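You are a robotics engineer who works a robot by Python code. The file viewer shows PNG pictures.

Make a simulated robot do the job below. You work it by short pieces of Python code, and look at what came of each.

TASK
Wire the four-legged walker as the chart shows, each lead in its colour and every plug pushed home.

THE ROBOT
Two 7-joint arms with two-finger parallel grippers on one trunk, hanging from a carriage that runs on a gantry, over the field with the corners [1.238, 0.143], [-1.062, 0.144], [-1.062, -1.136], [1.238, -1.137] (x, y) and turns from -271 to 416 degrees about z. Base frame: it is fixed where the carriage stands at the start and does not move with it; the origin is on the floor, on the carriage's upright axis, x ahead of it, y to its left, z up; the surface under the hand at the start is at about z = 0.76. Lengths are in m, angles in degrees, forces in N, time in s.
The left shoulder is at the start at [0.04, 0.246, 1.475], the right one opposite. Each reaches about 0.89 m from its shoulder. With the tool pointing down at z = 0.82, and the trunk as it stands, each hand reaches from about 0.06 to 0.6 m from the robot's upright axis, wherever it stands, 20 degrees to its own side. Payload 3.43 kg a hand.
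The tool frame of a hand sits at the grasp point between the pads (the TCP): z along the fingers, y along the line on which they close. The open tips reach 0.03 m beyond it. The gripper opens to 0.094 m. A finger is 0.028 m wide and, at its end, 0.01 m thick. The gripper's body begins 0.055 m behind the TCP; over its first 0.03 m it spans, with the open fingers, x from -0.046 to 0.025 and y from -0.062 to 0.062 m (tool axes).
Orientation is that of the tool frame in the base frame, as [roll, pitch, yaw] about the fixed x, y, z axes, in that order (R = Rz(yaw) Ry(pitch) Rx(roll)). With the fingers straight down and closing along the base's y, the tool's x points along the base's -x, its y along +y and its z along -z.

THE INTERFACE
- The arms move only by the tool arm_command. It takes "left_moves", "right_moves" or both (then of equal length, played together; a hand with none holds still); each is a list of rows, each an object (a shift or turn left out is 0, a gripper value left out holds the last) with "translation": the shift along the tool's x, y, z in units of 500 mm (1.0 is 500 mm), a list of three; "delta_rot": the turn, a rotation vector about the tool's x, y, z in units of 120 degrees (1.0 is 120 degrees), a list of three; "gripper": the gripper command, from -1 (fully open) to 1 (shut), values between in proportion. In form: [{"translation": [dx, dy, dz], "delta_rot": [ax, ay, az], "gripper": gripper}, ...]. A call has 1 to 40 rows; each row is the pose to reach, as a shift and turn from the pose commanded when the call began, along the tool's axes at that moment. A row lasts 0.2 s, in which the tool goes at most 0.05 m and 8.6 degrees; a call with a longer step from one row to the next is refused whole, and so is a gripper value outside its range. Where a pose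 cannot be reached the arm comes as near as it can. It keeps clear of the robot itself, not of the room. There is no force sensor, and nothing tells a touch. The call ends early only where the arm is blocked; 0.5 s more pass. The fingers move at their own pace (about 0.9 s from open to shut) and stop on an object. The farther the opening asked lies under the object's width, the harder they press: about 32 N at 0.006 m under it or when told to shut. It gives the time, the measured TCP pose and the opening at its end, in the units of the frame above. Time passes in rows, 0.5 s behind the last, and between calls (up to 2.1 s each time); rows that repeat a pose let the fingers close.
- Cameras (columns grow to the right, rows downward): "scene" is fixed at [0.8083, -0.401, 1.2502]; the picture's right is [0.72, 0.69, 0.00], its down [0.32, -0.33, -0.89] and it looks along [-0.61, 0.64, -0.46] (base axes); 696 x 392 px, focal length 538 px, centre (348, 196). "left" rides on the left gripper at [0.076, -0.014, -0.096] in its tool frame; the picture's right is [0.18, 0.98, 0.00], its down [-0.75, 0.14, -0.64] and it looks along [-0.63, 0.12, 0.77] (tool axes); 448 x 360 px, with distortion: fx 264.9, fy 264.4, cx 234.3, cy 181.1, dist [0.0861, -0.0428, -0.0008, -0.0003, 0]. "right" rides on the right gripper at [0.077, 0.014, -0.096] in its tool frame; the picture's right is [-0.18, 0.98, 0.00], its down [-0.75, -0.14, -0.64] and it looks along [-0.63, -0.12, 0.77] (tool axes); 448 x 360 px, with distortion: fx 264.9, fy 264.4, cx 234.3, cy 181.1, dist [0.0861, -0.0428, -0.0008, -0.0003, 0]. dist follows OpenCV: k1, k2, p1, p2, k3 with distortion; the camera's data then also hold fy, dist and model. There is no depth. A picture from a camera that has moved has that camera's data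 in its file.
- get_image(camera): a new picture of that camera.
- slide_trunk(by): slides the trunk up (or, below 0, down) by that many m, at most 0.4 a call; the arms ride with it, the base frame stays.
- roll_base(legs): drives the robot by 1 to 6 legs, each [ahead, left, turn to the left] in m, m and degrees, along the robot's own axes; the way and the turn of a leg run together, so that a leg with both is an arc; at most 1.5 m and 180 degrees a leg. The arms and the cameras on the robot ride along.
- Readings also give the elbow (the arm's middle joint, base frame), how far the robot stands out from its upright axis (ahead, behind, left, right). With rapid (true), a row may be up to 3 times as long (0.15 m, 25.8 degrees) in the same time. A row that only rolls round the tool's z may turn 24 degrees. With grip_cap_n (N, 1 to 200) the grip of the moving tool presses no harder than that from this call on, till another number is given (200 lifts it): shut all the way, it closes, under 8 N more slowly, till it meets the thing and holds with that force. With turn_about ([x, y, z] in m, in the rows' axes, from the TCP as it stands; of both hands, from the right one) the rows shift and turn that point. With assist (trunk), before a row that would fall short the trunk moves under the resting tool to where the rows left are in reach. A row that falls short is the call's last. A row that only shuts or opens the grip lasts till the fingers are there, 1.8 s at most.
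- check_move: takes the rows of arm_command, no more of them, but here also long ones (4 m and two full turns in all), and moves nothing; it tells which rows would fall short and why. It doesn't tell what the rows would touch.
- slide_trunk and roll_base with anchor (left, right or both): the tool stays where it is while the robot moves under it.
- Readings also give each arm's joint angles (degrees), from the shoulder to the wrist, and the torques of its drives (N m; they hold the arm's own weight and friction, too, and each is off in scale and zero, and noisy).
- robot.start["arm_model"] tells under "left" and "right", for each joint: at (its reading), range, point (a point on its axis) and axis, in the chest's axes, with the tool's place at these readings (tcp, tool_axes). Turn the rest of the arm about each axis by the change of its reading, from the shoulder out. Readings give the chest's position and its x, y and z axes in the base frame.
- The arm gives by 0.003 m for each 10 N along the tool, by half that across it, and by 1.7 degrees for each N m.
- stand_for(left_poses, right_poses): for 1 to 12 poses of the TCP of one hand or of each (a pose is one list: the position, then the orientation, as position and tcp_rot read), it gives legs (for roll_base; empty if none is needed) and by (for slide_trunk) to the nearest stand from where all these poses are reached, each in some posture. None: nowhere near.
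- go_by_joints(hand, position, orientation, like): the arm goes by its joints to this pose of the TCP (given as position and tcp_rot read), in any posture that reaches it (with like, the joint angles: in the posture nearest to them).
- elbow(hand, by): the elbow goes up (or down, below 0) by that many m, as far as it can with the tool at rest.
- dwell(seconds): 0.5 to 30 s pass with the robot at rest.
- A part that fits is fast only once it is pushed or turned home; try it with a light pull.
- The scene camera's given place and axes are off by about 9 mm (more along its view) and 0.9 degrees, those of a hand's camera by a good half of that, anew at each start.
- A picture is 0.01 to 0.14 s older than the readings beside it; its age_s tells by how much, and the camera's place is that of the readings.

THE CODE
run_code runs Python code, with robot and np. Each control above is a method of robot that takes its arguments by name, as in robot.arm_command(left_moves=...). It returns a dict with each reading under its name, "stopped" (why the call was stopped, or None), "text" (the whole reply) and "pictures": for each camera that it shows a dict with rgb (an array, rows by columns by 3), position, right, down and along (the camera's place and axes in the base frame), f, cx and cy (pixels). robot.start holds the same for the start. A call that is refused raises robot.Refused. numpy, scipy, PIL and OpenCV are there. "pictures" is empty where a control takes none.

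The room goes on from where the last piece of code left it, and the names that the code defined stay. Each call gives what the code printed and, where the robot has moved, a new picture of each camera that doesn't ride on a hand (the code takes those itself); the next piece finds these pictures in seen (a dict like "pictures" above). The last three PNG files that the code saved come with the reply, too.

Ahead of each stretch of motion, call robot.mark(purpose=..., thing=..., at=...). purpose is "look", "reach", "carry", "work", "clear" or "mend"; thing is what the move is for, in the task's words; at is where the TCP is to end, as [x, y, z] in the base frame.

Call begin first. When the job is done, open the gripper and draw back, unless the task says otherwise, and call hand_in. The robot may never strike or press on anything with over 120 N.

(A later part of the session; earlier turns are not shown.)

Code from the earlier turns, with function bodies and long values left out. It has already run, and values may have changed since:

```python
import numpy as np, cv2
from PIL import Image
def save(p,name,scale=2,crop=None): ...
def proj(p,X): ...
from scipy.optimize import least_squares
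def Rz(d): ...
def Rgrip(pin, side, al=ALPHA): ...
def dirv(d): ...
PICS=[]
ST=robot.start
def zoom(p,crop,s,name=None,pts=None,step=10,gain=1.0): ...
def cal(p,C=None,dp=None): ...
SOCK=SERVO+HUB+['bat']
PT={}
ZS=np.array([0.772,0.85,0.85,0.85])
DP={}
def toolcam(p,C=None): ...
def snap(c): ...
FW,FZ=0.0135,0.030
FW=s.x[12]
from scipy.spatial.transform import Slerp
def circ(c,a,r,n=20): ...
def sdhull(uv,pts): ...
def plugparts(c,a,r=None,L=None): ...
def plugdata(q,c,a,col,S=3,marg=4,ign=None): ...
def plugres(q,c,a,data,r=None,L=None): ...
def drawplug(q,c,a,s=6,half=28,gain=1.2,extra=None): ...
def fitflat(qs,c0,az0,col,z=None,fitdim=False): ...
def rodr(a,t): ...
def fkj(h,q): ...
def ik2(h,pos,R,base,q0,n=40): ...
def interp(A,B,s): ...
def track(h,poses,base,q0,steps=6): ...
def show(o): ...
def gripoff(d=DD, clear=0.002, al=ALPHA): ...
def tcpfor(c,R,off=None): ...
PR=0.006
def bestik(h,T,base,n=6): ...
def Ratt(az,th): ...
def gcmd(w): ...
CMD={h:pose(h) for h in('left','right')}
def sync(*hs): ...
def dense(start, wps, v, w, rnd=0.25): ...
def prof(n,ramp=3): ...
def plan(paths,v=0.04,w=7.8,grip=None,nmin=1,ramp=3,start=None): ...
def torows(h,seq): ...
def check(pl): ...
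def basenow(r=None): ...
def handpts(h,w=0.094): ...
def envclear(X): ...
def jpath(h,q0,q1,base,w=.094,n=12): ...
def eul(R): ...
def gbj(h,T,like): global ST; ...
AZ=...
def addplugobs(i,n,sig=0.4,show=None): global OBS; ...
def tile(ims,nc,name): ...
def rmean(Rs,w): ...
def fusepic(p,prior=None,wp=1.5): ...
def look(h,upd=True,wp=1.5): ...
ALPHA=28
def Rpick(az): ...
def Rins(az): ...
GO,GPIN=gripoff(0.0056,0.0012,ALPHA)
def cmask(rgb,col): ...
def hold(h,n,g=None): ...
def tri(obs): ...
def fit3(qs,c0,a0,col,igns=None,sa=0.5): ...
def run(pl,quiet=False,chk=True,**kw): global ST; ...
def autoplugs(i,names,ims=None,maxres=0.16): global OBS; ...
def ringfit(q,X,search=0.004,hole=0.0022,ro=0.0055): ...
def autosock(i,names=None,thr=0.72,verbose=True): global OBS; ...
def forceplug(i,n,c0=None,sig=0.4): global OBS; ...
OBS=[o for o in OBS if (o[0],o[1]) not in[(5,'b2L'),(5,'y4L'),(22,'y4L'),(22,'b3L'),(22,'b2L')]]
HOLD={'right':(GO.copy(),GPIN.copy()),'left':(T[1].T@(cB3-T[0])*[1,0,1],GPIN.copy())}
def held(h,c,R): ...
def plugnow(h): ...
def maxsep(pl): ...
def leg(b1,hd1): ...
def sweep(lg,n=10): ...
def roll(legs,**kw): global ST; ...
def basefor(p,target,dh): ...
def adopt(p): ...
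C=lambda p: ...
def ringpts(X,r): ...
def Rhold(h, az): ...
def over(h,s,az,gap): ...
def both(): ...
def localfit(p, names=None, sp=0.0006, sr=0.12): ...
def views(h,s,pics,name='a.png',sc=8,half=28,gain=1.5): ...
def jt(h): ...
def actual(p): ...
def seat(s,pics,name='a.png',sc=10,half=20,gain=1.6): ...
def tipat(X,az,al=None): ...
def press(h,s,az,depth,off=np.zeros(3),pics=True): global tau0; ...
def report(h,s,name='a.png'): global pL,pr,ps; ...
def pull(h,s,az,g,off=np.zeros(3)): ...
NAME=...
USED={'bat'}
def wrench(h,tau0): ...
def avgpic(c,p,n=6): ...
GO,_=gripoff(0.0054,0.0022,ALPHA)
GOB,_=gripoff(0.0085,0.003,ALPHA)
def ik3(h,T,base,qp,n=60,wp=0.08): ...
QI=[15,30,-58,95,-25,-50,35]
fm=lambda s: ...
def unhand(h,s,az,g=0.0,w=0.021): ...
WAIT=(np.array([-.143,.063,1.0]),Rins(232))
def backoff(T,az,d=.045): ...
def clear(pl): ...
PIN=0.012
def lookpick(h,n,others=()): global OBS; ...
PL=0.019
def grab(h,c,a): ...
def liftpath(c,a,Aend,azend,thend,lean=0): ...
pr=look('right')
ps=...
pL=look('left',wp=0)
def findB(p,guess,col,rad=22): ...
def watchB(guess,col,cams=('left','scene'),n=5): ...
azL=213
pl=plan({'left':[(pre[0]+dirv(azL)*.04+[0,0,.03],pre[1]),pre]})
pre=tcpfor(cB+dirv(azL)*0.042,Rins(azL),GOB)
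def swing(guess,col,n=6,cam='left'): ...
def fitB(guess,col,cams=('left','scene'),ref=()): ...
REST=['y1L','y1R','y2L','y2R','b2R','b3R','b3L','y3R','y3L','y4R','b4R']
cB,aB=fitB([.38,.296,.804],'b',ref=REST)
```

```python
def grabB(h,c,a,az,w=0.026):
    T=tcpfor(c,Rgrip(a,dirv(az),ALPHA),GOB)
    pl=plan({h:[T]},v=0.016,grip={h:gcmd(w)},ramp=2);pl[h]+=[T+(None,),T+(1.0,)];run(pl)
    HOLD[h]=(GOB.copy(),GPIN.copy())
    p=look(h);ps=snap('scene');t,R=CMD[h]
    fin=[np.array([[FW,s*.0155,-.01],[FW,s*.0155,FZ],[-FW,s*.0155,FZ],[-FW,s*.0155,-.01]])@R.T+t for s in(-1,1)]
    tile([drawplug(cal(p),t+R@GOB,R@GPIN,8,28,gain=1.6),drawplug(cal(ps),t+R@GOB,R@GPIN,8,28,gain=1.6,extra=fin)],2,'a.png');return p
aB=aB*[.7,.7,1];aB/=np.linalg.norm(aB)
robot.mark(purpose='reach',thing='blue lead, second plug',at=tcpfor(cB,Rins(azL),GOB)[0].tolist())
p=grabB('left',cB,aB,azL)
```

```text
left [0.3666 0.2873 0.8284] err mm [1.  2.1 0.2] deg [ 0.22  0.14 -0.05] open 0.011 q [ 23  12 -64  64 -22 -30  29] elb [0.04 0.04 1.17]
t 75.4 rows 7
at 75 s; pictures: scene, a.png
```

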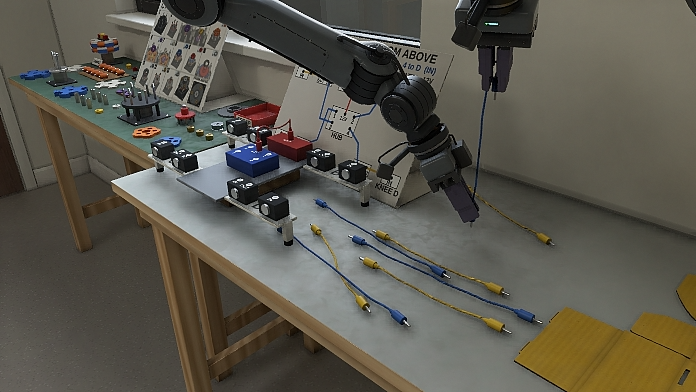

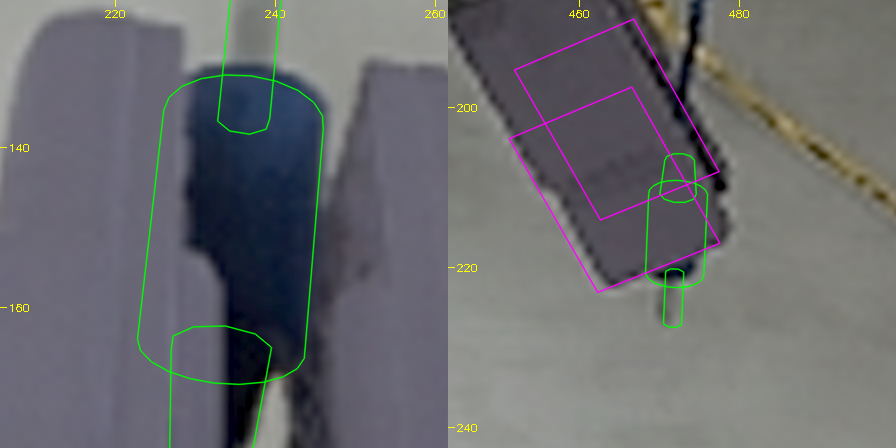

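```python
SIDE=np.array([np.cos(np.radians(ALPHA)),0,-np.sin(np.radians(ALPHA))])
HOLD['left']=(GOB+SIDE*.0014,GPIN.copy());HOLD['right']=(GO+GPIN*.0008,GPIN.copy())
HOME=(.078,-.21,109.)
def pull_back(T,dest):
    # pose now that becomes T after rolling to dest
    b=basenow();Rr=Rz(b[3]-dest[2]);return Rr@(T[0]-[dest[0],dest[1],0])+[b[0],b[1],0],Rr@T[1]
def carry(TL,TR,dest,midL=None,midR=None,go=True):
    WL=([midL] if midL else [])+[pull_back(TL,dest)];WR=([midR] if midR else [])+[pull_back(TR,dest)]
    pl=plan({'left':WL,'right':WR},v=0.025,w=6);print(maxsep(pl),clear(pl))
    if not go:return check(pl)
    run(pl);lg=leg(dest[:2],dest[2]);sw=sweep(lg);print(sw);assert min(sw.values())>0.02
    roll([lg])
robot.mark(purpose='carry',thing='blue lead to hip B IN and hub 2',at=over('right','Bi',325,0)[0].tolist())
carry(held('left',PT['h2']+[0,-.005,.105],Rhold('left',262)),held('right',PT['Bi']+[0,0,.105],Rhold('right',325)),HOME,midL=held('left',[.365,.275,.86],Rins(225)),midR=held('right',[.435,.315,1.0],Rins(-62)))
def survey(sc=1.5):
    global pL,pr
    pL=look('left',wp=0);pr=look('right',wp=0)
    for p in(pL,pr):autosock(p['id'],[n for n in SOCK if n not in USED]);localfit(p,sp=.001);adopt(p)
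    Image.fromarray(np.hstack([cv2.resize(p['rgb'],None,fx=sc,fy=sc,interpolation=cv2.INTER_CUBIC) for p in(pL,pr)])).save('c.png')
survey()
```

```text
[0.228 0.213 0.189 0.162 0.135 0.112 0.102 0.102 0.103] {'left': {'table': 0.044, 'walker': 0.093, 'chart': 0.088}, 'right': {}}
left [0.3476 0.2523 0.9674] err mm [0.4 1.7 1.3] deg [-0.43 -0.18  0.34] open 0.011 q [ 13  18 -58 101 -15 -68  50] elb [ 0.   -0.01  1.16]
right [0.4488 0.3086 0.9649] err mm [-0.3 -2.1 -1. ] deg [-0.24  0.16 -0.33] open 0.0109 q [ 27  40 -60 101 -40 -42  70] elb [0.77 0.05 1.24]
t 77.7 rows 9
{'table': 0.178, 'walker': 0.102, 'chart': 0.063, 'wall': 0.189, 'cam': 0.288}
base [ 7.400000e-02 -2.100000e-01  1.475100e+00  1.088082e+02] None t 79.8
95 {'Ao': ([-1.4, 1.7], 0.88), 'Ai': ([-1.2, 1.6], 0.9), 'Bi': ([-0.8, 1.4], 0.89), 'Bo': ([-0.8, 1.5], 0.89), 'kB': ([-1.5, 2.4], 0.87), 'h1': ([-0.9, 1.4], 0.89), 'h2': ([-0.8, 1.3], 0.9)}
left n 7 shift mm [ 0.4 -1.2  0. ] deg [-0.12 -0.12 -0.17] rms px 0.27
96 {'kA': ([-0.7, 0.0], 0.89), 'Ao': ([-0.2, -0.0], 0.92), 'Ai': ([-0.3, 0.0], 0.93)}
right n 3 shift mm [-0.1  0.1 -0.1] deg [ 0.   -0.03 -0.02] rms px 0.03
at 80 s; pictures: scene, c.png
```

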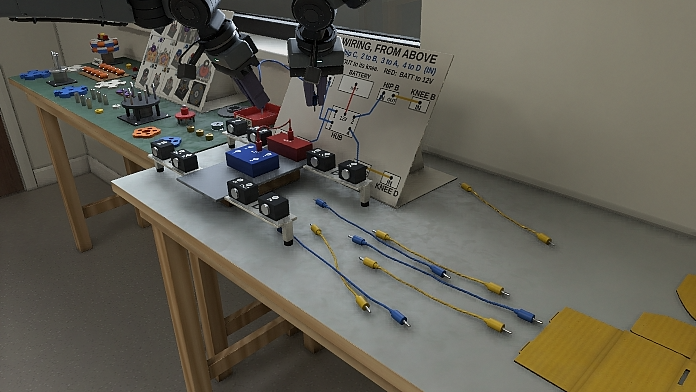

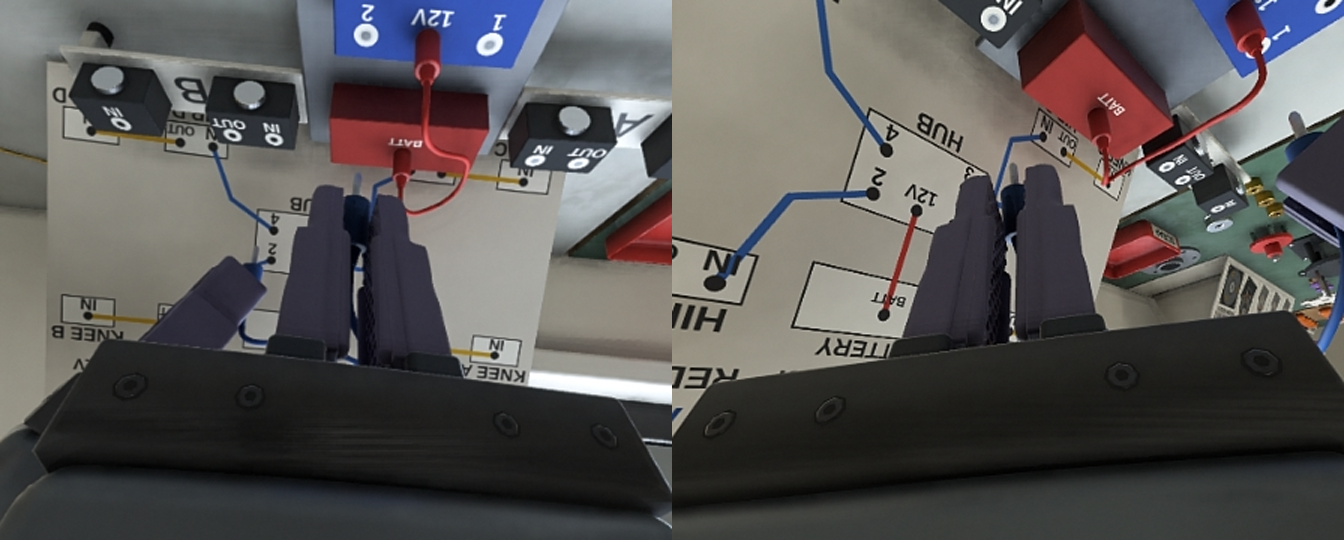

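```python
def inhand(name='b.png'):
    ims=[]
    for h,own,oth in(('right',pr,pL),('left',pL,pr)):
        for p in(own,oth):ims.append(drawplug(C(p),plugnow(h)+CMD[h][1]@HOLD[h][1]*.008,CMD[h][1]@HOLD[h][1],1,1) if False else drawplug(C(p),plugnow(h),CMD[h][1]@HOLD[h][1],5,36,gain=1.5))
    tile(ims,4,name)
inhand()
def hover(h,s,az,other,v=0.022,mids=None):
    o='left' if h=='right' else 'right';global pL,pr,ps
    T=over(h,s,az,PIN+.004);W={h:(mids or [])+[(T[0]+[0,0,.02],T[1]),T]}
    if other is not None:W[o]=other if isinstance(other,list) else [other]
    pl=plan(W,v=v,w=6,ramp=2.5);print(maxsep(pl).max(),clear(pl));run(pl);relook(h,s)
def relook(h,s):
    global pL,pr,ps
    pL=look('left');pr=look('right');ps=snap('scene')
    for p in(pL,pr):autosock(p['id'],[n for n in SOCK if n not in USED and n!=s],verbose=False);localfit(p);adopt(p)
    views(h,s,[pr,pL,ps] if h=='right' else [pL,pr,ps])
hover('right','Bi',325,held('left',PT['h2']+[0,-.003,.06],Rhold('left',262)))
```

```text
0.107 {'right': {'table': 0.098, 'walker': 0.023, 'chart': 0.056}, 'left': {'walker': 0.057}}
right [0.0483 0.255  0.8873] err mm [-0.5 -0.6  0.9] deg [ 0.02 -0.13  0.25] open 0.0109 q [ 25  36 -65  88 -26 -36  57] elb [0.41 0.09 1.21]
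left [-0.0281  0.1706  0.9202] err mm [ 0.6  2.5 -0.9] deg [-0.09  0.1  -0.05] open 0.011 q [ 16  18 -65  93  -8 -61  49] elb [-0.28 -0.18  1.16]
t 81.9 rows 6
left n 8 shift mm [-0.6  0.2  0.4] deg [-0.16 -0.04 -0.13] rms px 0.29
right n 3 shift mm [ 1.3 -0.8  0.9] deg [-0.19 -0.13 -0.13] rms px 0.08
tip-socket mm [ 1.4 -1.3  5. ]
at 82 s; pictures: scene, b.png, a.png
```

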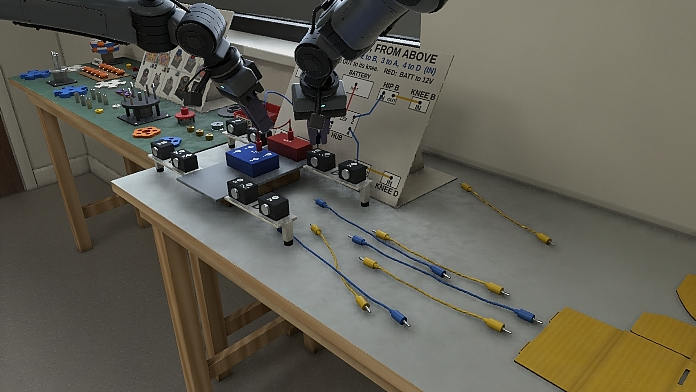

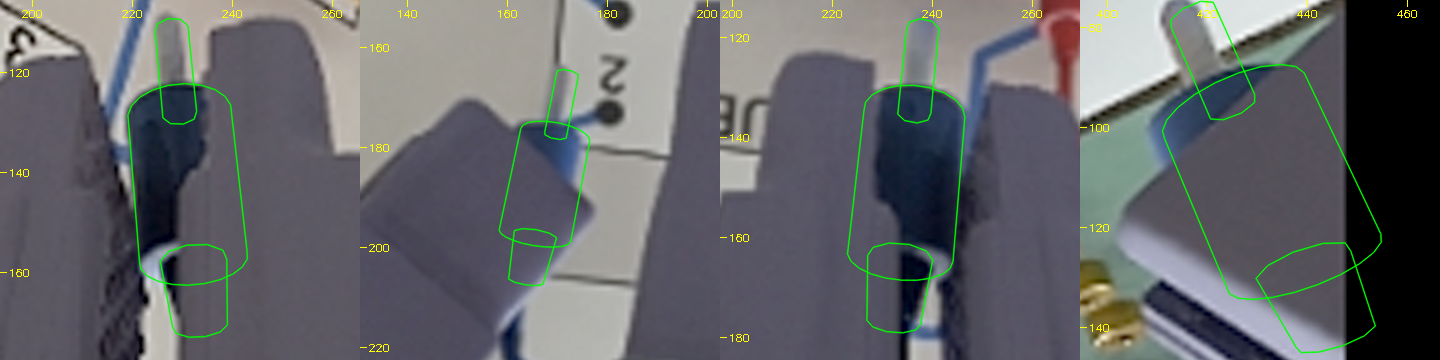

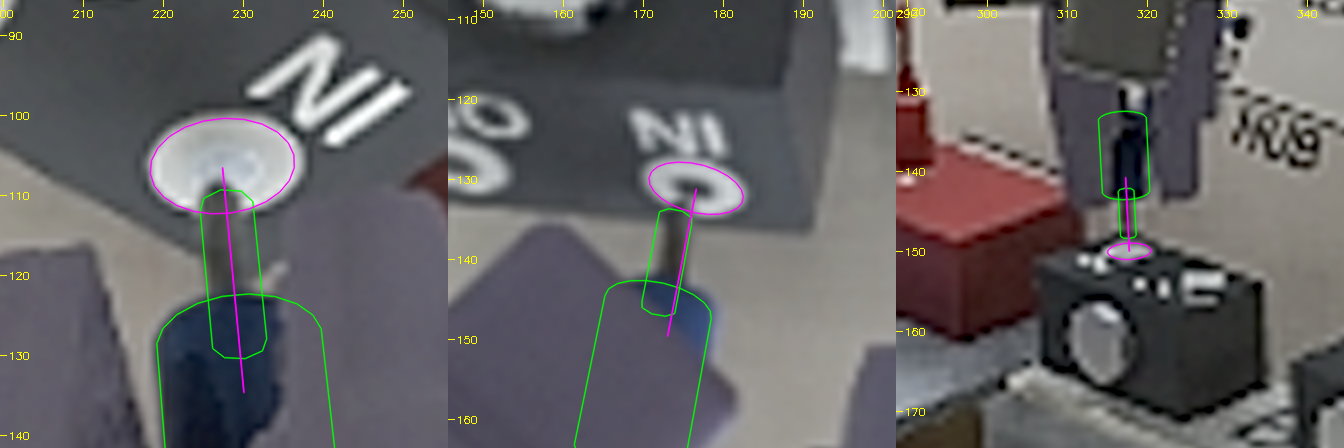

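```python
def corr(h,s,obs):
    # obs: (pic, du, dv): (pin - its outline) minus (ring - its outline), in pixels
    tip=plugnow(h)+CMD[h][1]@HOLD[h][1]*(PL/2+PIN/2);A=[np.eye(3)/.0012];b=[np.zeros(3)]
    for p,du,dv in obs:
        q=C(p);J=np.array([(proj(q,tip+e*1e-4)[0]-proj(q,tip)[0])/1e-4 for e in np.eye(3)]).T
        A.append(J[:1]/.3);b.append([du/.3])
        if dv is not None:A.append(J[1:]/.6);b.append([dv/.6])
    d=np.linalg.lstsq(np.vstack(A),np.concatenate(b),rcond=None)[0];print('plug shift mm',np.round(d*1000,1))
    HOLD[h]=(HOLD[h][0]+CMD[h][1].T@d,HOLD[h][1])
corr('right','Bi',[(pr,-1.0,-0.5),(pL,1.1,None)])
press('right','Bi',325,0.0048)
```

```text
plug shift mm [-0.5  1.2 -1.2]
right [0.0481 0.2555 0.8711] err mm [-1.2  1.   4.3] deg [0.13 0.64 0.24] open 0.0109 q [ 24  35 -66  85 -23 -34  55] elb [0.41 0.09 1.21]
t 83.7 rows 8
force [ -3.4   2.1 -11.9] dtau [-3.72  0.3  -2.6  -2.85 -0.47 -0.3  -0.04]
right n 2 shift mm [ 0.7 -1.1  0.1] deg [-0.02 -0.   -0.29] rms px 0.10
left n 8 shift mm [-0.2 -0.4  0.4] deg [-0.09 -0.06 -0.08] rms px 0.37
face above top mm [-1.1  0.  -0.3]
at 84 s; pictures: scene, a.png
```

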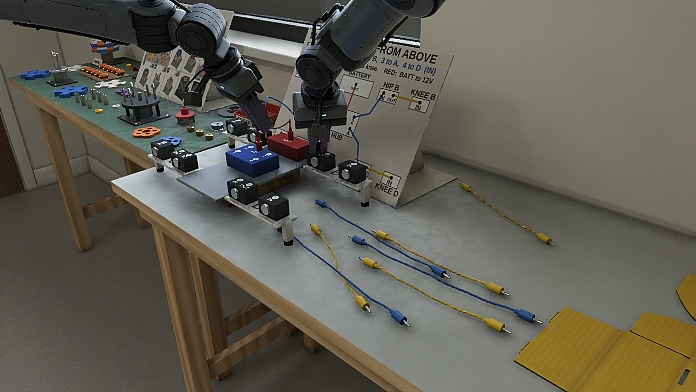

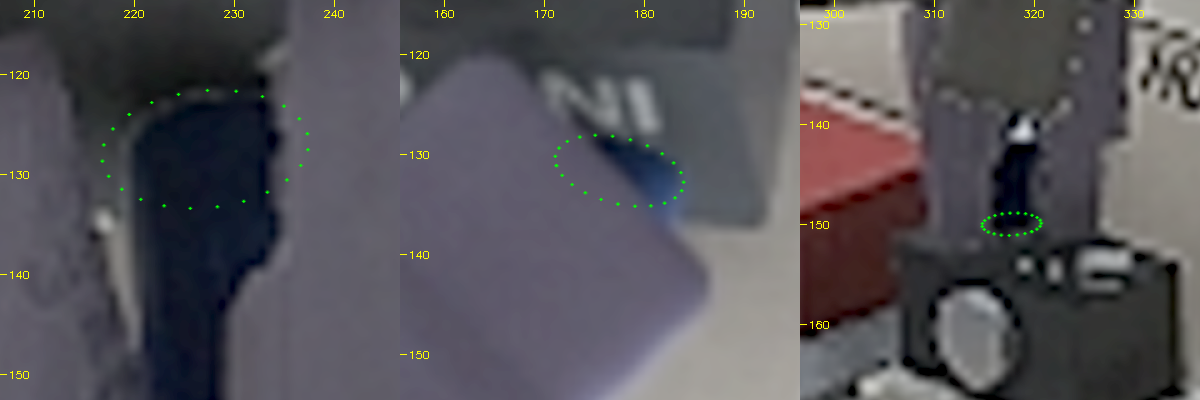

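```python
pull('right','Bi',325,0.0017)
```

```text
right [0.0478 0.2556 0.8713] err mm [-1.5  1.1 -2. ] deg [0.1  0.3  0.05] open 0.0109 q [ 24  35 -65  85 -24 -34  55] elb [0.41 0.09 1.21]
t 84.3 rows 2
force [ 0.2 -1.4  3.2] dtau [ 1.09 -1.16  0.33  1.2  -0.03  0.27  0.01]
right n 2 shift mm [ 1.  -1.4  0.2] deg [ 0.03  0.08 -0.21] rms px 0.11
left n 8 shift mm [-0.  -0.1  0.8] deg [-0.1  -0.09 -0.11] rms px 0.37
face above top mm [-0.8  0.1 -0.2]
at 84 s; pictures: scene, b.png
```

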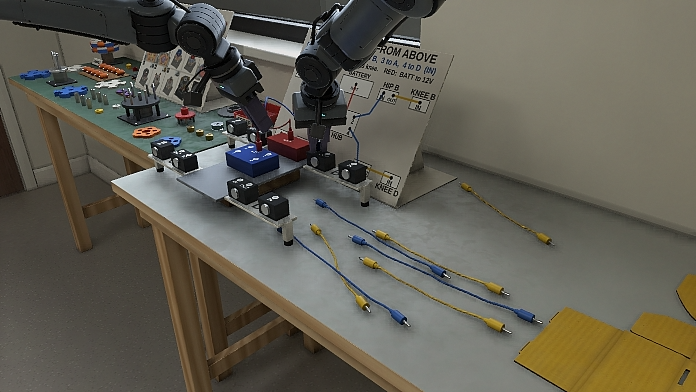

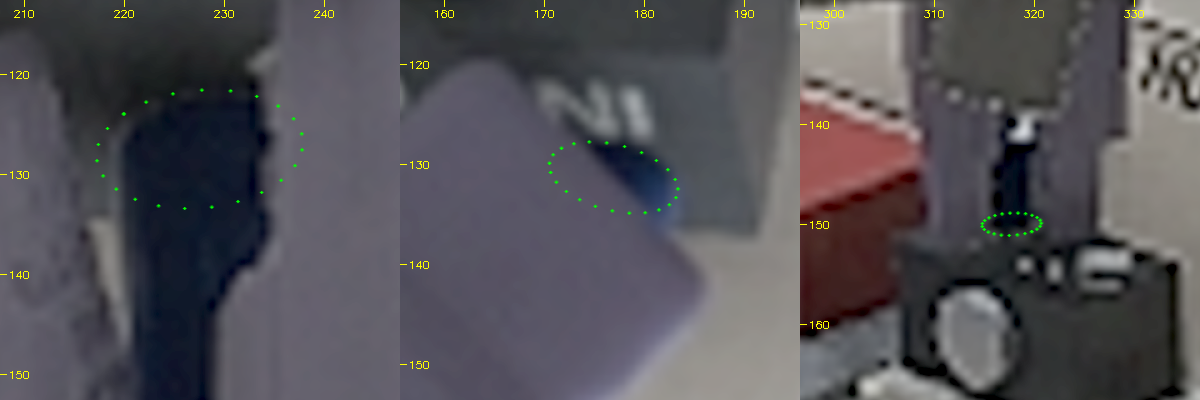

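```python
def letgo(h,s,az,g=-0.0003,w=0.020,to=None):
    robot.mark(purpose='clear',thing='plug in '+NAME[s],at=(to if to is not None else CMD[h][0]).tolist())
    T,rel=unhand(h,s,az,g,w);run({h:rel},quiet=True);USED.add(s);return T
def second(h1,s1,az1,h2,s2,az2,view,g=-0.0003,mids=None,via=None,wview=.045):
    T=letgo(h1,s1,az1,g,to=view[0])
    robot.mark(purpose='carry',thing='second plug to '+NAME[s2],at=over(h2,s2,az2,0)[0].tolist())
    T2=over(h2,s2,az2,PIN+.004)
    pl=plan({h1:[backoff(T,az1,.04)]+(via or [])+[view],h2:(mids or [])+[(T2[0]+[0,0,.018],T2[1]),T2]},v=0.02,w=6,ramp=2.5,grip={h1:lambda f:gcmd(.020 if f<.45 else wview)});print(clear(pl));run(pl);relook(h2,s2)
second('right','Bi',325,'left','h2',278,tipat(PT['h2']+dirv(352)*.095+[0,0,.04],352))
def wide(sc=1.5):Image.fromarray(np.hstack([cv2.resize(p['rgb'],None,fx=sc,fy=sc,interpolation=cv2.INTER_CUBIC) for p in(pL,pr)])).save('c.png')
wide()
```

```text
{'right': {'table': 0.086, 'walker': 0.011, 'chart': 0.053}, 'left': {'table': 0.099, 'walker': 0.023}}
right [0.0832 0.1715 0.9105] err mm [-2.  -0.1 -0.1] deg [ 0.1   0.09 -0.05] open 0.0449 q [ 24  47 -70 102 -33 -28  44] elb [0.47 0.09 1.25]
left [-0.0223  0.1715  0.8868] err mm [1.8 0.4 0.2] deg [0.09 0.1  0.35] open 0.011 q [ 18  13 -73  84  10 -64  55] elb [-0.25 -0.16  1.16]
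t 87.6 rows 9
left n 5 shift mm [ 1.1 -0.4  0.8] deg [-0.05  0.01  0.01] rms px 0.09
right n 3 shift mm [1.8 0.4 0.3] deg [-0.01  0.01 -0.25] rms px 0.04
tip-socket mm [ 2.  -0.3  5.2]
at 88 s; pictures: scene, a.png, c.png
```

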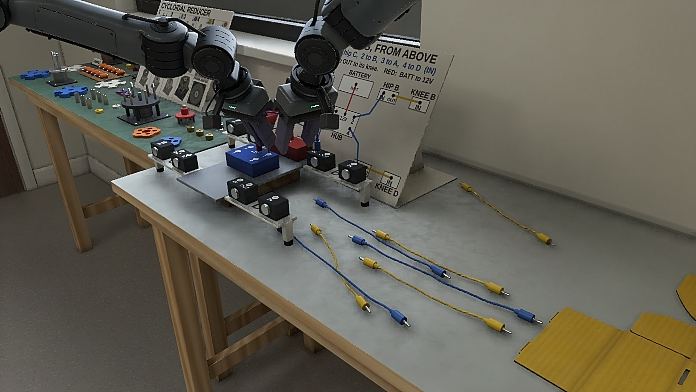

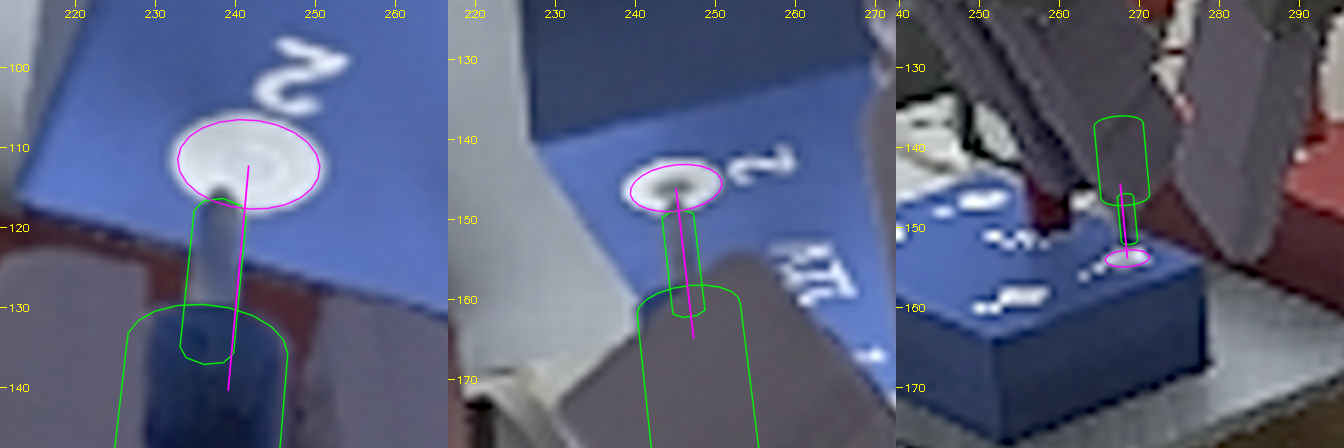

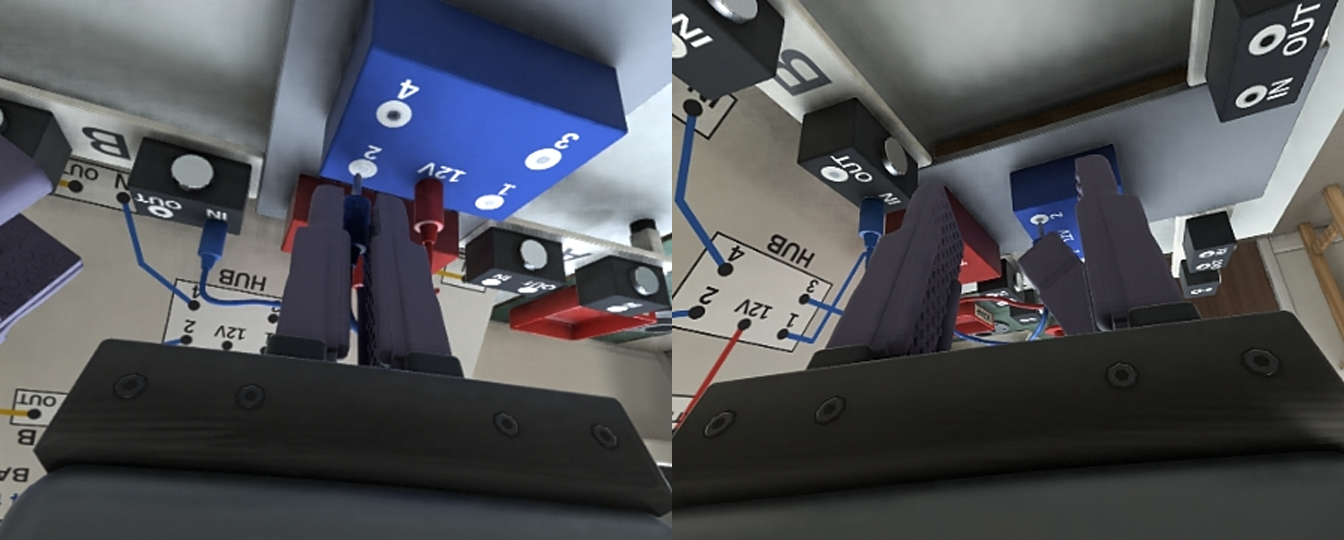

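```python
PIN=0.013
corr('left','h2',[(pL,0.4,None),(pr,0.4,None)])
press('left','h2',278,0.0055)
```

```text
plug shift mm [-0.1 -0.3  0. ]
left [-0.0247  0.1724  0.8702] err mm [-0.7  0.9  5.1] deg [0.3  0.04 0.3 ] open 0.011 q [ 18  12 -74  80  10 -60  55] elb [-0.25 -0.16  1.15]
t 89.4 rows 8
force [  1.4   6.2 -16.5] dtau [-1.95  2.17 -1.15 -5.   -0.65  0.07 -0.02]
left n 4 shift mm [ 0.3 -0.3  0.5] deg [-0.12 -0.06 -0.01] rms px 0.09
right n 3 shift mm [1.  0.  0.5] deg [-0.05  0.01 -0.17] rms px 0.04
face above top mm [ 0.  -0.2  0.1]
at 89 s; pictures: scene, a.png
```

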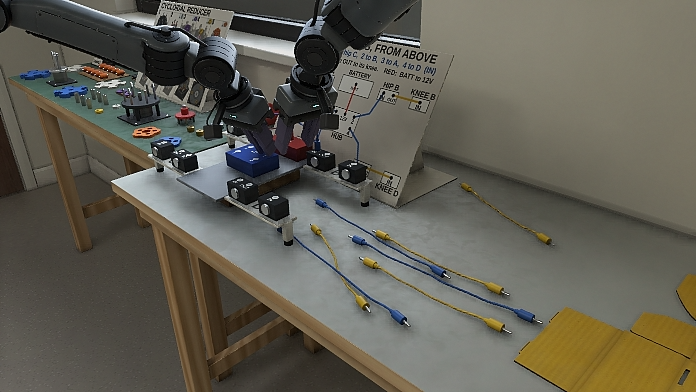

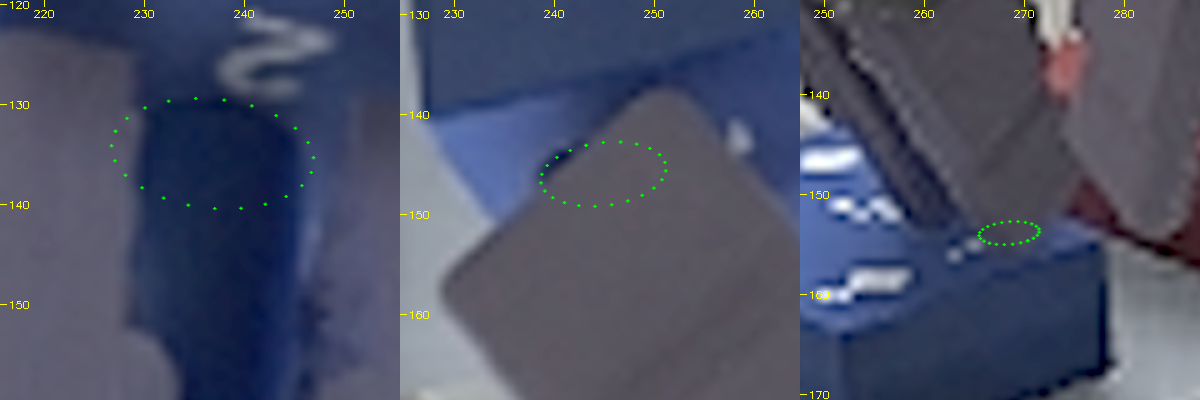

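```python
pull('left','h2',278,0.0021)
def nextplan(h,s,az,n,g=0.0,WL=None,WR=None,hz=.035,w=.026):
    Tn=over(h,s,az,g);cP=PT[n].copy();cP[2]=ZS[0];a=AZ[n];hov=tcpfor(cP+dirv(a)*-.005+[0,0,hz],Rpick(a),GO)
    WR=list(WR if WR is not None else [(np.array([.17,.15,.97]),Ratt(-25,-15)),(np.array([cP[0]-.14,cP[1]-.02,.91]),Ratt(a-10,28))])+[hov]
    WL=list(WL or [])+[WAIT];W={'left':WL,'right':WR};W[h]=[backoff(Tn,az)]+W[h];st=dict(CMD);st[h]=Tn
    gl=(lambda f:gcmd(.020 if f<.4 else .036)) if h=='left' else gcmd(.036);gr=(lambda f:gcmd(.020 if f<.25 else w)) if h=='right' else gcmd(w)
    pl=plan(W,start=st,grip={'right':gr,'left':gl});pl2={k:list(v) for k,v in pl.items()};pl2['right']+=[tcpfor(cP,Rpick(a),GO)+(None,)];pl2['left']+=[pl2['left'][-1]]
    print(len(pl['right']),clear(pl));check(pl2);show(track('right',W['right'],basenow(),ST['right_joint angles'])[-1:]);return pl
pl=nextplan('left','h2',278,'b3R',WL=[(np.array([-.05,.11,.98]),Rins(262))])
```

```text
left [-0.0248  0.1726  0.8703] err mm [-0.8  1.1 -2.4] deg [ 0.01 -0.09  0.25] open 0.011 q [ 17  12 -73  81  10 -61  55] elb [-0.25 -0.16  1.15]
t 90.0 rows 2
force [-2.  -2.   6.3] dtau [ 1.61  0.04  1.2   1.44  0.4  -0.22 -0.06]
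left n 4 shift mm [ 0.5 -0.4  0. ] deg [-0.06 -0.03  0.02] rms px 0.08
right n 3 shift mm [1.7 0.1 0.4] deg [-0.1  -0.   -0.17] rms px 0.04
face above top mm [ 0.  -0.2  0.2]
17 {'left': {'table': 0.085, 'walker': 0.009}, 'right': {'table': 0.039, 'walker': 0.07}}
every row is in reach
    [ 26  36 -83  48 -73 -68  48] err 0.000 marg 4 end 11 elb [0.42 0.09 1.21]
at 90 s; pictures: scene, b.png
```

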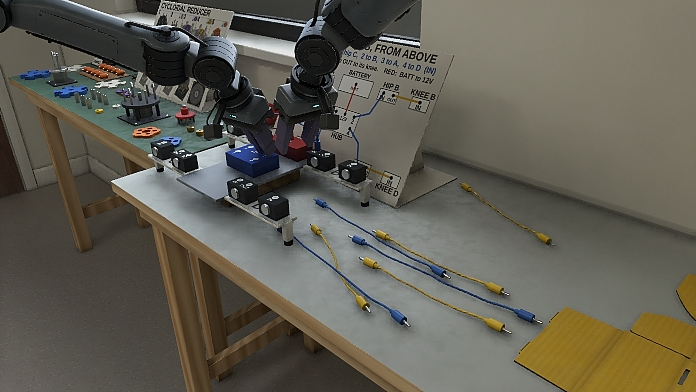

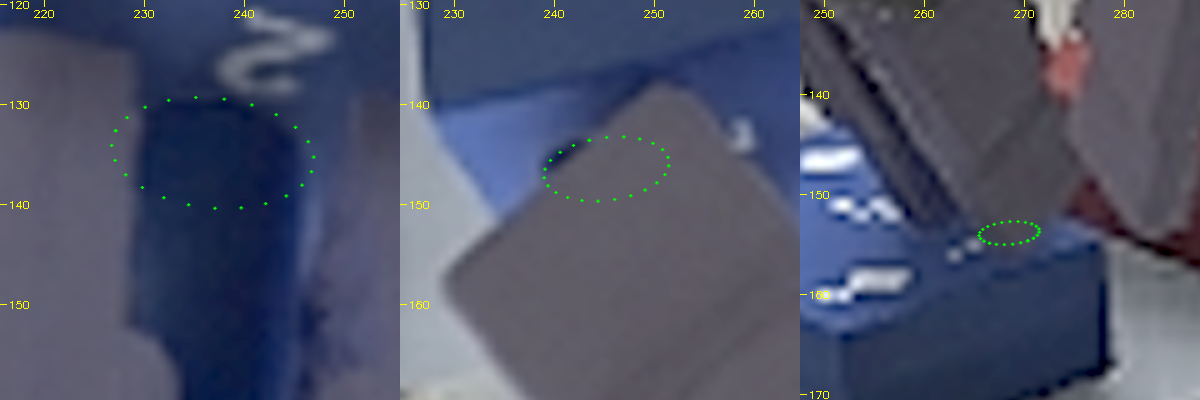

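```python
letgo('left','h2',278,0.0,to=WAIT[0])
robot.mark(purpose='reach',thing='blue lead for hub 1 to hip C, first plug',at=tcpfor(PT['b3R'],Rpick(3),GO)[0].tolist())
run(pl)
p,c,a=lookpick('right','b3R');pL=look('left');save(pL,'left.png',1.5)
```

```text
left [-0.1462  0.0647  0.9994] err mm [-3.2  1.7 -0.6] deg [ 0.16 -0.12  0.2 ] open 0.0361 q [  2  41 -36 120 -55 -45  51] elb [-0.38 -0.29  1.21]
right [0.5225 0.169  0.8204] err mm [ 0.   2.2 -0.5] deg [0.04 0.1  0.39] open 0.0259 q [  35   32 -108   46  -75  -50   62] elb [0.38 0.11 1.22]
t 94.8 rows 17
b3R [0.5561 0.1685 0.7651] moved mm [2.5 0.  0. ] az 4.5 [0.0043 0.0184]
at 95 s; pictures: scene, a.png, left.png
```

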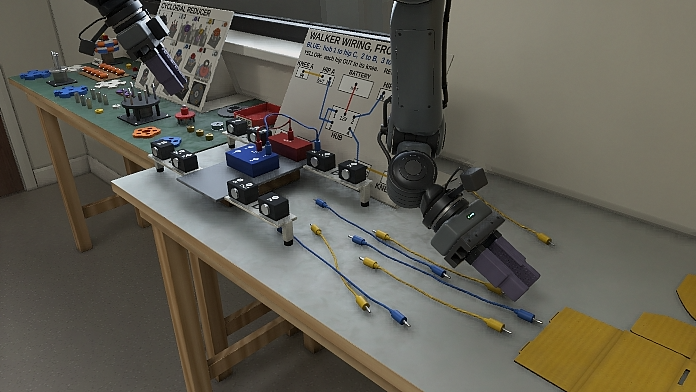

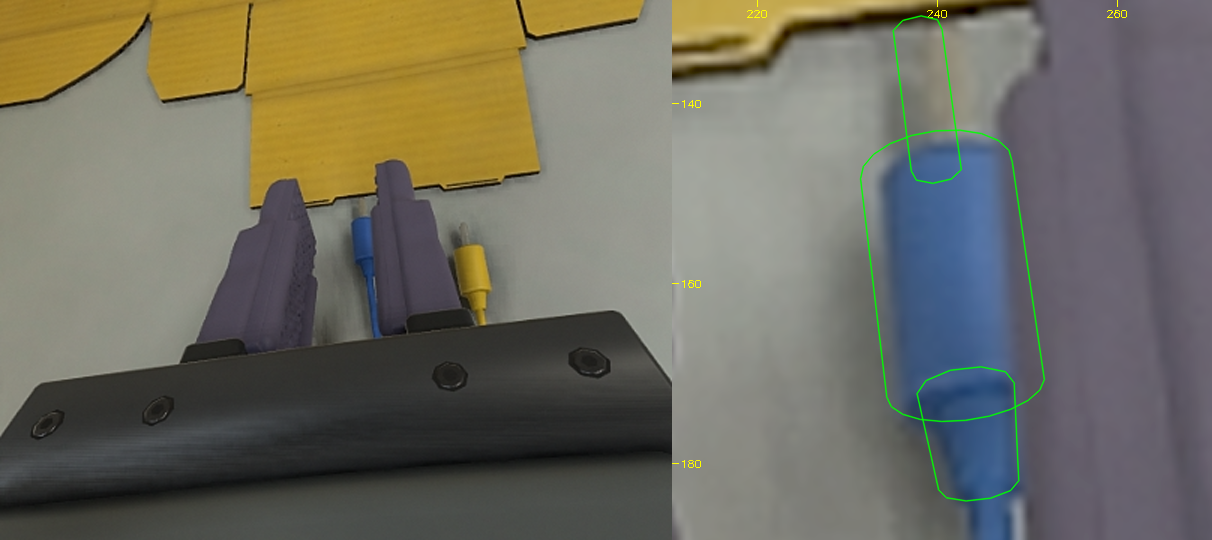

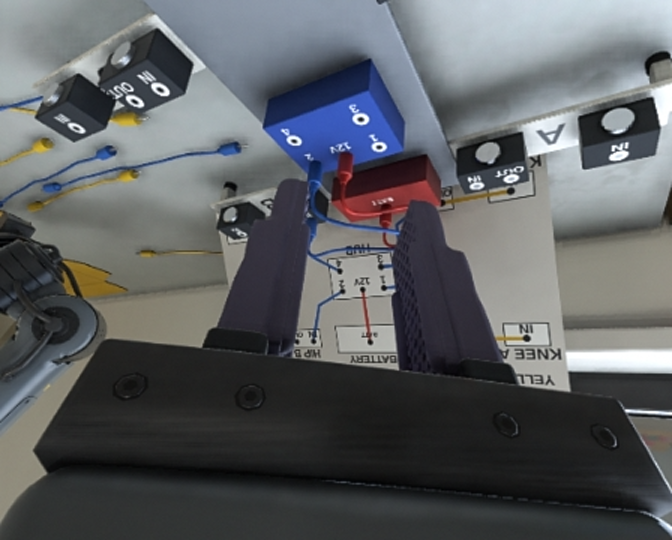

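```python
def fingign(p):
    q=toolcam(p);w=p['open'][p['cam']]/2;hs=[]
    for s in(-1,1):
        for (x,y0,y1,z0,z1) in((.014,0,.0105,0,.0305),(.016,-.0025,.018,-.05,.005)):
            hs.append(proj(q,np.array([[a*x,s*(w+y),z] for a in(-1,1) for y in(y0,y1) for z in(z0,z1)])))
    return lambda pts:np.min([sdhull(u,pts) for u in hs],axis=0)<1.5
def fitflat(qs,c0,az0,col,z=None,fitdim=False):
    x=np.array([c0[0],c0[1],np.radians(az0),PR-.0002,PL]);z=z or ZS[0];ig=[fingign(PICS[q['id']]) if q['cam']!='scene' else None for q in qs]
    for it,mg in enumerate((5,3,2.5)):
        mkc=lambda x:(np.array([x[0],x[1],z]),np.array([np.cos(x[2]),np.sin(x[2]),0]))
        D=[plugdata(q,*mkc(x),col,marg=mg,ign=g) for q,g in zip(qs,ig)]
        f=lambda x:np.concatenate([plugres(q,*mkc(x),d,x[3],x[4]) for q,d in zip(qs,D)]+[(x[3:]-[PR-.0002,PL])/np.array([5e-5,1 if fitdim else 1e-4])])
        x=least_squares(f,x,x_scale=[.001,.001,.1,.001,.001],max_nfev=25).x
    return mkc(x)[0],np.degrees(x[2]),x[3:]
q=cal(p);c,a,dm=fitflat([q],c,a,'b',fitdim=True);print(c,a,dm);Image.fromarray(drawplug(q,c,dirv(a),9,30,gain=1.4)).save('a.png')
```

```text
[0.55497816 0.16698003 0.76511311] 3.0271087242001014 [0.00581443 0.01890288]
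at 95 s; pictures: a.png
```

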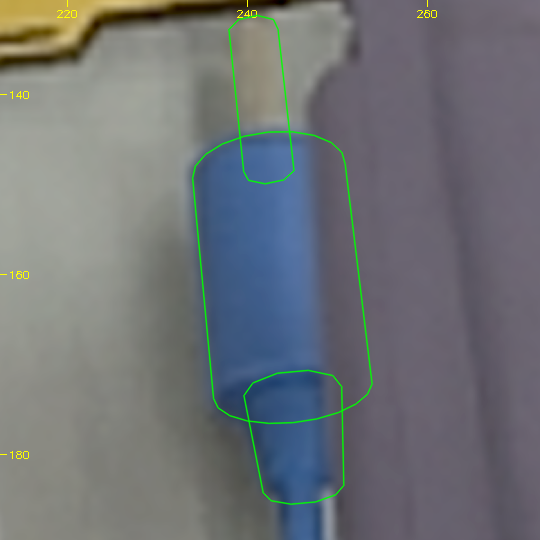

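```python
p=grab('right',c,a)
def planlift(h,wps,zslow,vs=0.009,v=0.04,w=7.8):
    Pp,Rr,cum=dense(CMD[h],wps,v,w);dz=np.linalg.norm(np.diff(Pp,axis=0),axis=1);k=np.clip((Pp[1:,2]-(zslow-.05))/.05,0,1)
    cum=np.r_[0,np.cumsum(np.maximum(np.diff(cum),dz/(v+(vs-v)*k)))];n=1
    while prof(n,2.5)[-1]<cum[-1]:n+=1
    f=prof(n,2.5);s=np.clip(f/f[-1]*cum[-1],0,cum[-1]);pos=np.array([np.interp(s,cum,Pp[:,k]) for k in range(3)]).T;Rm=Slerp(cum,Rr)(s).as_matrix()
    return {h:[(pos[i],Rm[i],None) for i in range(n)]}
def liftplan(c,a,A,azend=-62,th=-22,lean=20):
    W=liftpath(c,a,A,azend,th,lean);W=W[:2]+[(W[2][0]-[0,0,.06],W[2][1]),W[2]]
    pl=planlift('right',W,W[-1][0][2]-.06);print(len(pl['right']),clear(pl));check(pl);o=track('right',W,basenow(),ST['right_joint angles']);show(o[1:]);return pl
pl=liftplan(c,a,[.43,.25,1.035])
```

```text
right [0.5275 0.1656 0.7861] err mm [-1.4 -0.   0.2] deg [ 0.03 -0.5  -0.13] open 0.0108 q [  30   24 -108   29  -65  -46   51] elb [0.35 0.09 1.19]
t 96.8 rows 7
24 {'right': {'table': 0.012}}
every row is in reach
    [-10  80 -50 109 -21 -54  55] err 0.000 marg 26 end 35 elb [0.6  0.02 1.39]
    [  0  96 -57 114 -11 -14  88] err 0.000 marg 30 end 30 elb [0.61 0.03 1.48]
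    [  8 105 -61 122 -15 -12  93] err 0.000 marg 22 end 22 elb [0.61 0.02 1.54]
at 97 s; pictures: scene, a.png
```

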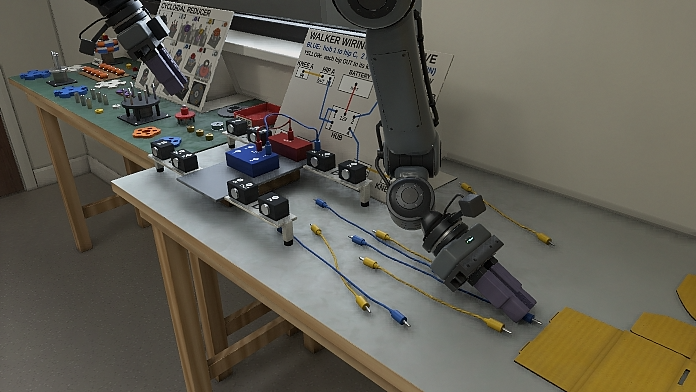

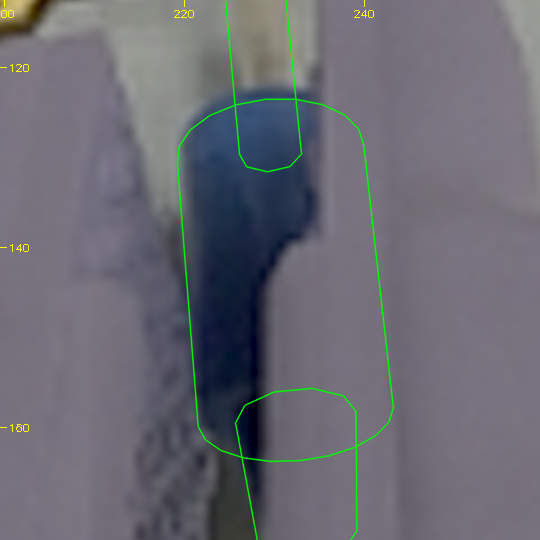

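```python
HOLD['right']=(GO+GPIN*.0006,GPIN.copy())
robot.mark(purpose='carry',thing='blue lead for hub 1 to hip C',at=pl['right'][-1][0].tolist())
run(pl)
robot.mark(purpose='reach',thing='blue lead, second plug',at=[.39,.25,.83])
roll([leg((.35,-.17),90)],anchor='right');print(ST['right_joint angles'])
def lookB(col,drop,n=3):
    A=plugnow('right');g=A+[-.025,.013,-drop];look('left',wp=0);return watchB(g,col,n=n)
cB,last=lookB('b',.232)
Image.fromarray(np.hstack([cv2.resize(last['left']['rgb'],None,fx=1.5,fy=1.5,interpolation=cv2.INTER_CUBIC),zoom(last['scene'],(400,80,580,260),3,step=20)])).save('a.png')
```

```text
right [0.4358 0.2337 1.0621] err mm [-2.6 -0.5 -1. ] deg [-0.18 -0.09 -0.1 ] open 0.0109 q [ 52 103 -95 122 -26 -14  89] elb [ 0.62 -0.02  1.5 ]
t 102.0 rows 24
base [ 0.3525 -0.1702  1.4732 89.45  ] None t 108.2
[62.9, 36.9, -89.9, 117.1, -66.6, -42.5, 130.7]
left [215.8 102.4] sd [0. 0.] 3
scene [471.2 229.2] sd [0. 0.] 3
B [0.4064 0.2554 0.8031]
at 108 s; pictures: scene, a.png
```

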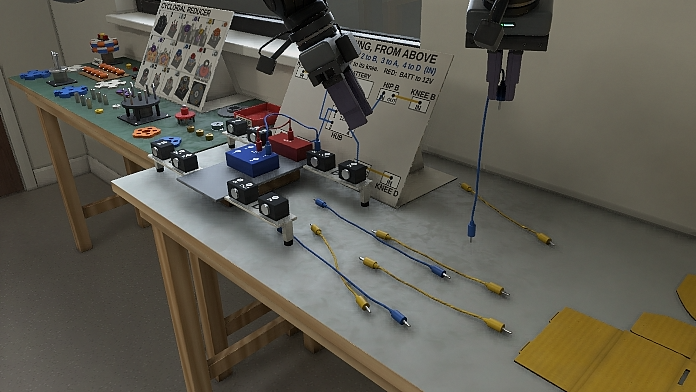

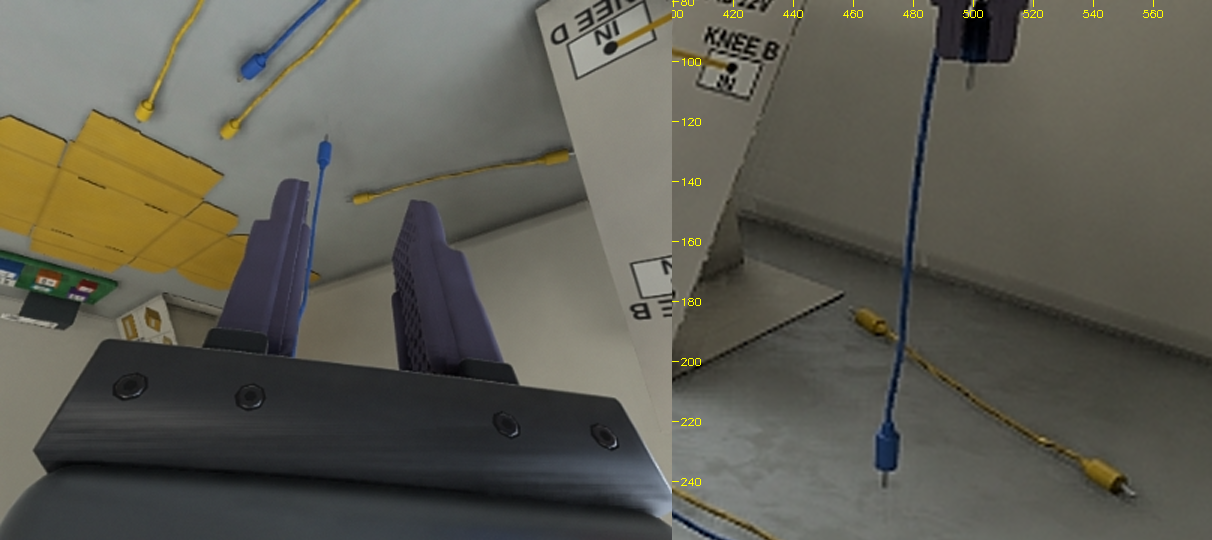

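```python
azL=213
def preB(cB,col,ref):
    pre=tcpfor(cB+dirv(azL)*0.04,Rins(azL),GOB);pl=plan({'left':[(pre[0]+dirv(azL)*.04+[0,0,.03],pre[1]),pre]},v=0.035,grip={'left':gcmd(.036)});print(clear(pl));run(pl)
    swing(cB,col,3);return fitB(cB,col,ref=ref)
REST=['y1L','y1R','y2L','y2R','b2R','y3R','y3L','y4R','b4R']
cB,aB=preB(cB,'b',REST)
```

```text
{'left': {'table': 0.042}}
left [0.3601 0.2254 0.8289] err mm [ 2.1  1.4 -1.1] deg [ 0.13 -0.04 -0.05] open 0.0361 q [ 12  15 -52  74 -24 -38  20] elb [ 0.05 -0.04  1.15]
t 110.8 rows 10
[[225.6, 175.6], [225.6, 175.6], [225.6, 175.6]]
y1R 126 res 0.51 [-0.6 -0.9] -14.0 False
y2R 126 res 0.14 [ 1.4 -1.1] -0.9 True
b2R 126 res 0.14 [-0.7 -0.5] -5.8 True
shift [-0.1  0.2  0.4]
B [0.4074 0.2555 0.8017] [ 0.06   0.048 -0.997]
at 111 s; pictures: scene, a.png
```

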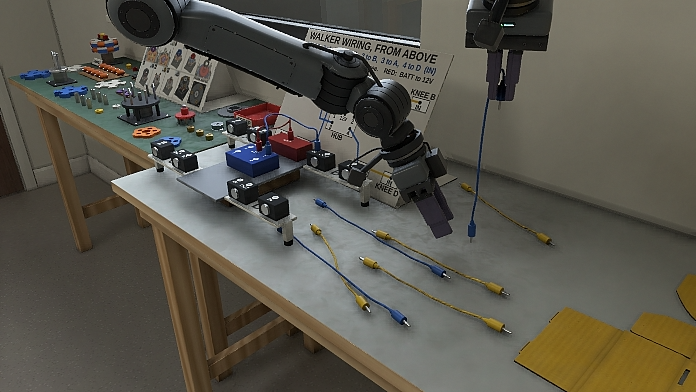

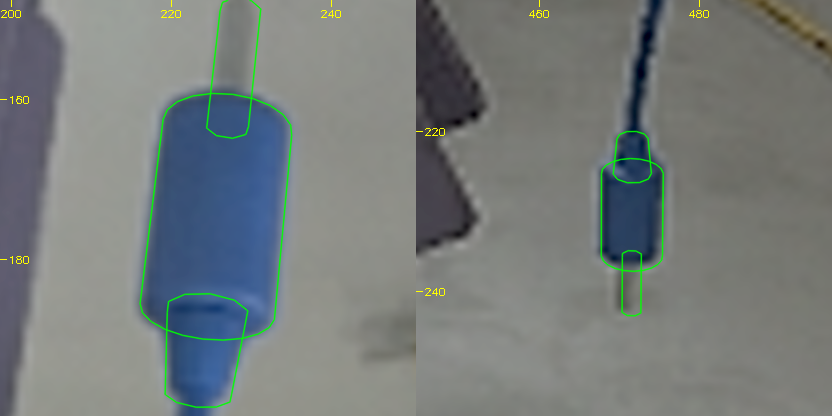

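```python
aB=aB*[.6,.6,1];aB/=np.linalg.norm(aB)
p=grabB('left',cB,aB,azL)
for d in(HOME,(-.02,-.22,100.),(-.08,-.22,90.)):
    b=(d[0],d[1],1.474,d[2]);print(d)
    for h,s,az in(('right','h1',275),('right','h1',290),('left','Ci',210),('left','Ci',225),('right','h3',300),('left','Ai',205),('left','Ai',220)):
        print('  ',h,s,az,fm(ik3(h,over(h,s,az,0),b,QI)),fm(ik3(h,over(h,s,az,.1),b,QI)))
```

```text
left [0.3904 0.2454 0.8277] err mm [-1.2  0.3 -0.1] deg [-0.06  0.24  0.3 ] open 0.0107 q [ 15  10 -53  67 -22 -35  18] elb [ 0.07 -0.02  1.15]
t 113.5 rows 7
(0.078, -0.21, 109.0)
   right h1 275 [ 26   7 -81  73   5 -72  89] m15 [ 26  12 -73  92 -10 -87  95] m19
   right h1 290 [ 22  11 -77  78   7 -65  70] m19 [ 24  16 -71  96 -10 -79  80] m23
   left Ci 210 [ 15  40 -56  92 -43 -23  21] m41 [ 21  48 -56 110 -53 -26  39] m30
   left Ci 225 [ 10  42 -56  96 -33 -29  30] m47 [ 15  49 -54 114 -45 -34  48] m29
   right h3 300 [ 18  14 -77  83  10 -62  58] m21 [ 23  19 -73 101  -9 -77  73] m26
   left Ai 205 [ 40  13 -54  42 -54 -15   5] m20 [ 44  23 -58  67 -64 -17  26] m20
   left Ai 220 [ 34  17 -54  55 -46 -21  21] m25 [ 38  26 -55  76 -58 -25  39] m26
(-0.02, -0.22, 100.0)
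   right h1 275 [ 21  15 -79  82  11 -68  74] m23 [ 24  20 -72 101 -10 -82  88] m27
   right h1 290 [ 16  18 -72  86   8 -60  57] m26 [ 19  23 -67 104 -10 -75  70] m31
   left Ci 210 [  9  38 -58  97 -33 -32  26] m45 [ 15  44 -57 115 -47 -38  45] m28
   left Ci 225 [  4  38 -58 101 -21 -39  31] m43 [  9  44 -56 118 -37 -47  50] m25
   right h3 300 [ 12  21 -70  90   7 -57  46] m28 [ 16  26 -67 108  -9 -71  61] m34
   left Ai 205 [ 33  17 -55  57 -48 -21  18] m24 [ 38  25 -57  78 -59 -24  37] m24
   left Ai 220 [ 29  19 -55  66 -40 -28  30] m27 [ 34  26 -55  84 -53 -33  48] m30
(-0.08, -0.22, 90.0)
   right h1 275 [ 18  16 -76  84  11 -63  62] m24 [ 22  21 -72 102  -9 -78  77] m29
   right h1 290 [ 14  19 -68  86   2 -56  49] m26 [ 16  23 -63 104 -14 -70  61] m30
   left Ci 210 [  4  38 -59 101 -22 -38  28] m42 [  9  44 -57 119 -38 -46  47] m24
   left Ci 225 [  0  36 -61 103  -8 -44  31] m40 [  3  43 -58 121 -23 -56  47] m22
   right h3 300 [ 10  22 -66  91  -1 -53  41] m30 [ 12  26 -61 109 -18 -67  54] m34
   left Ai 205 [ 28  23 -55  68 -43 -25  27] m31 [ 33  31 -55  87 -55 -29  45] m28
   left Ai 220 [ 24  24 -55  75 -34 -32  38] m32 [ 29  31 -53  92 -49 -39  56] m34
at 113 s; pictures: scene, a.png
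```

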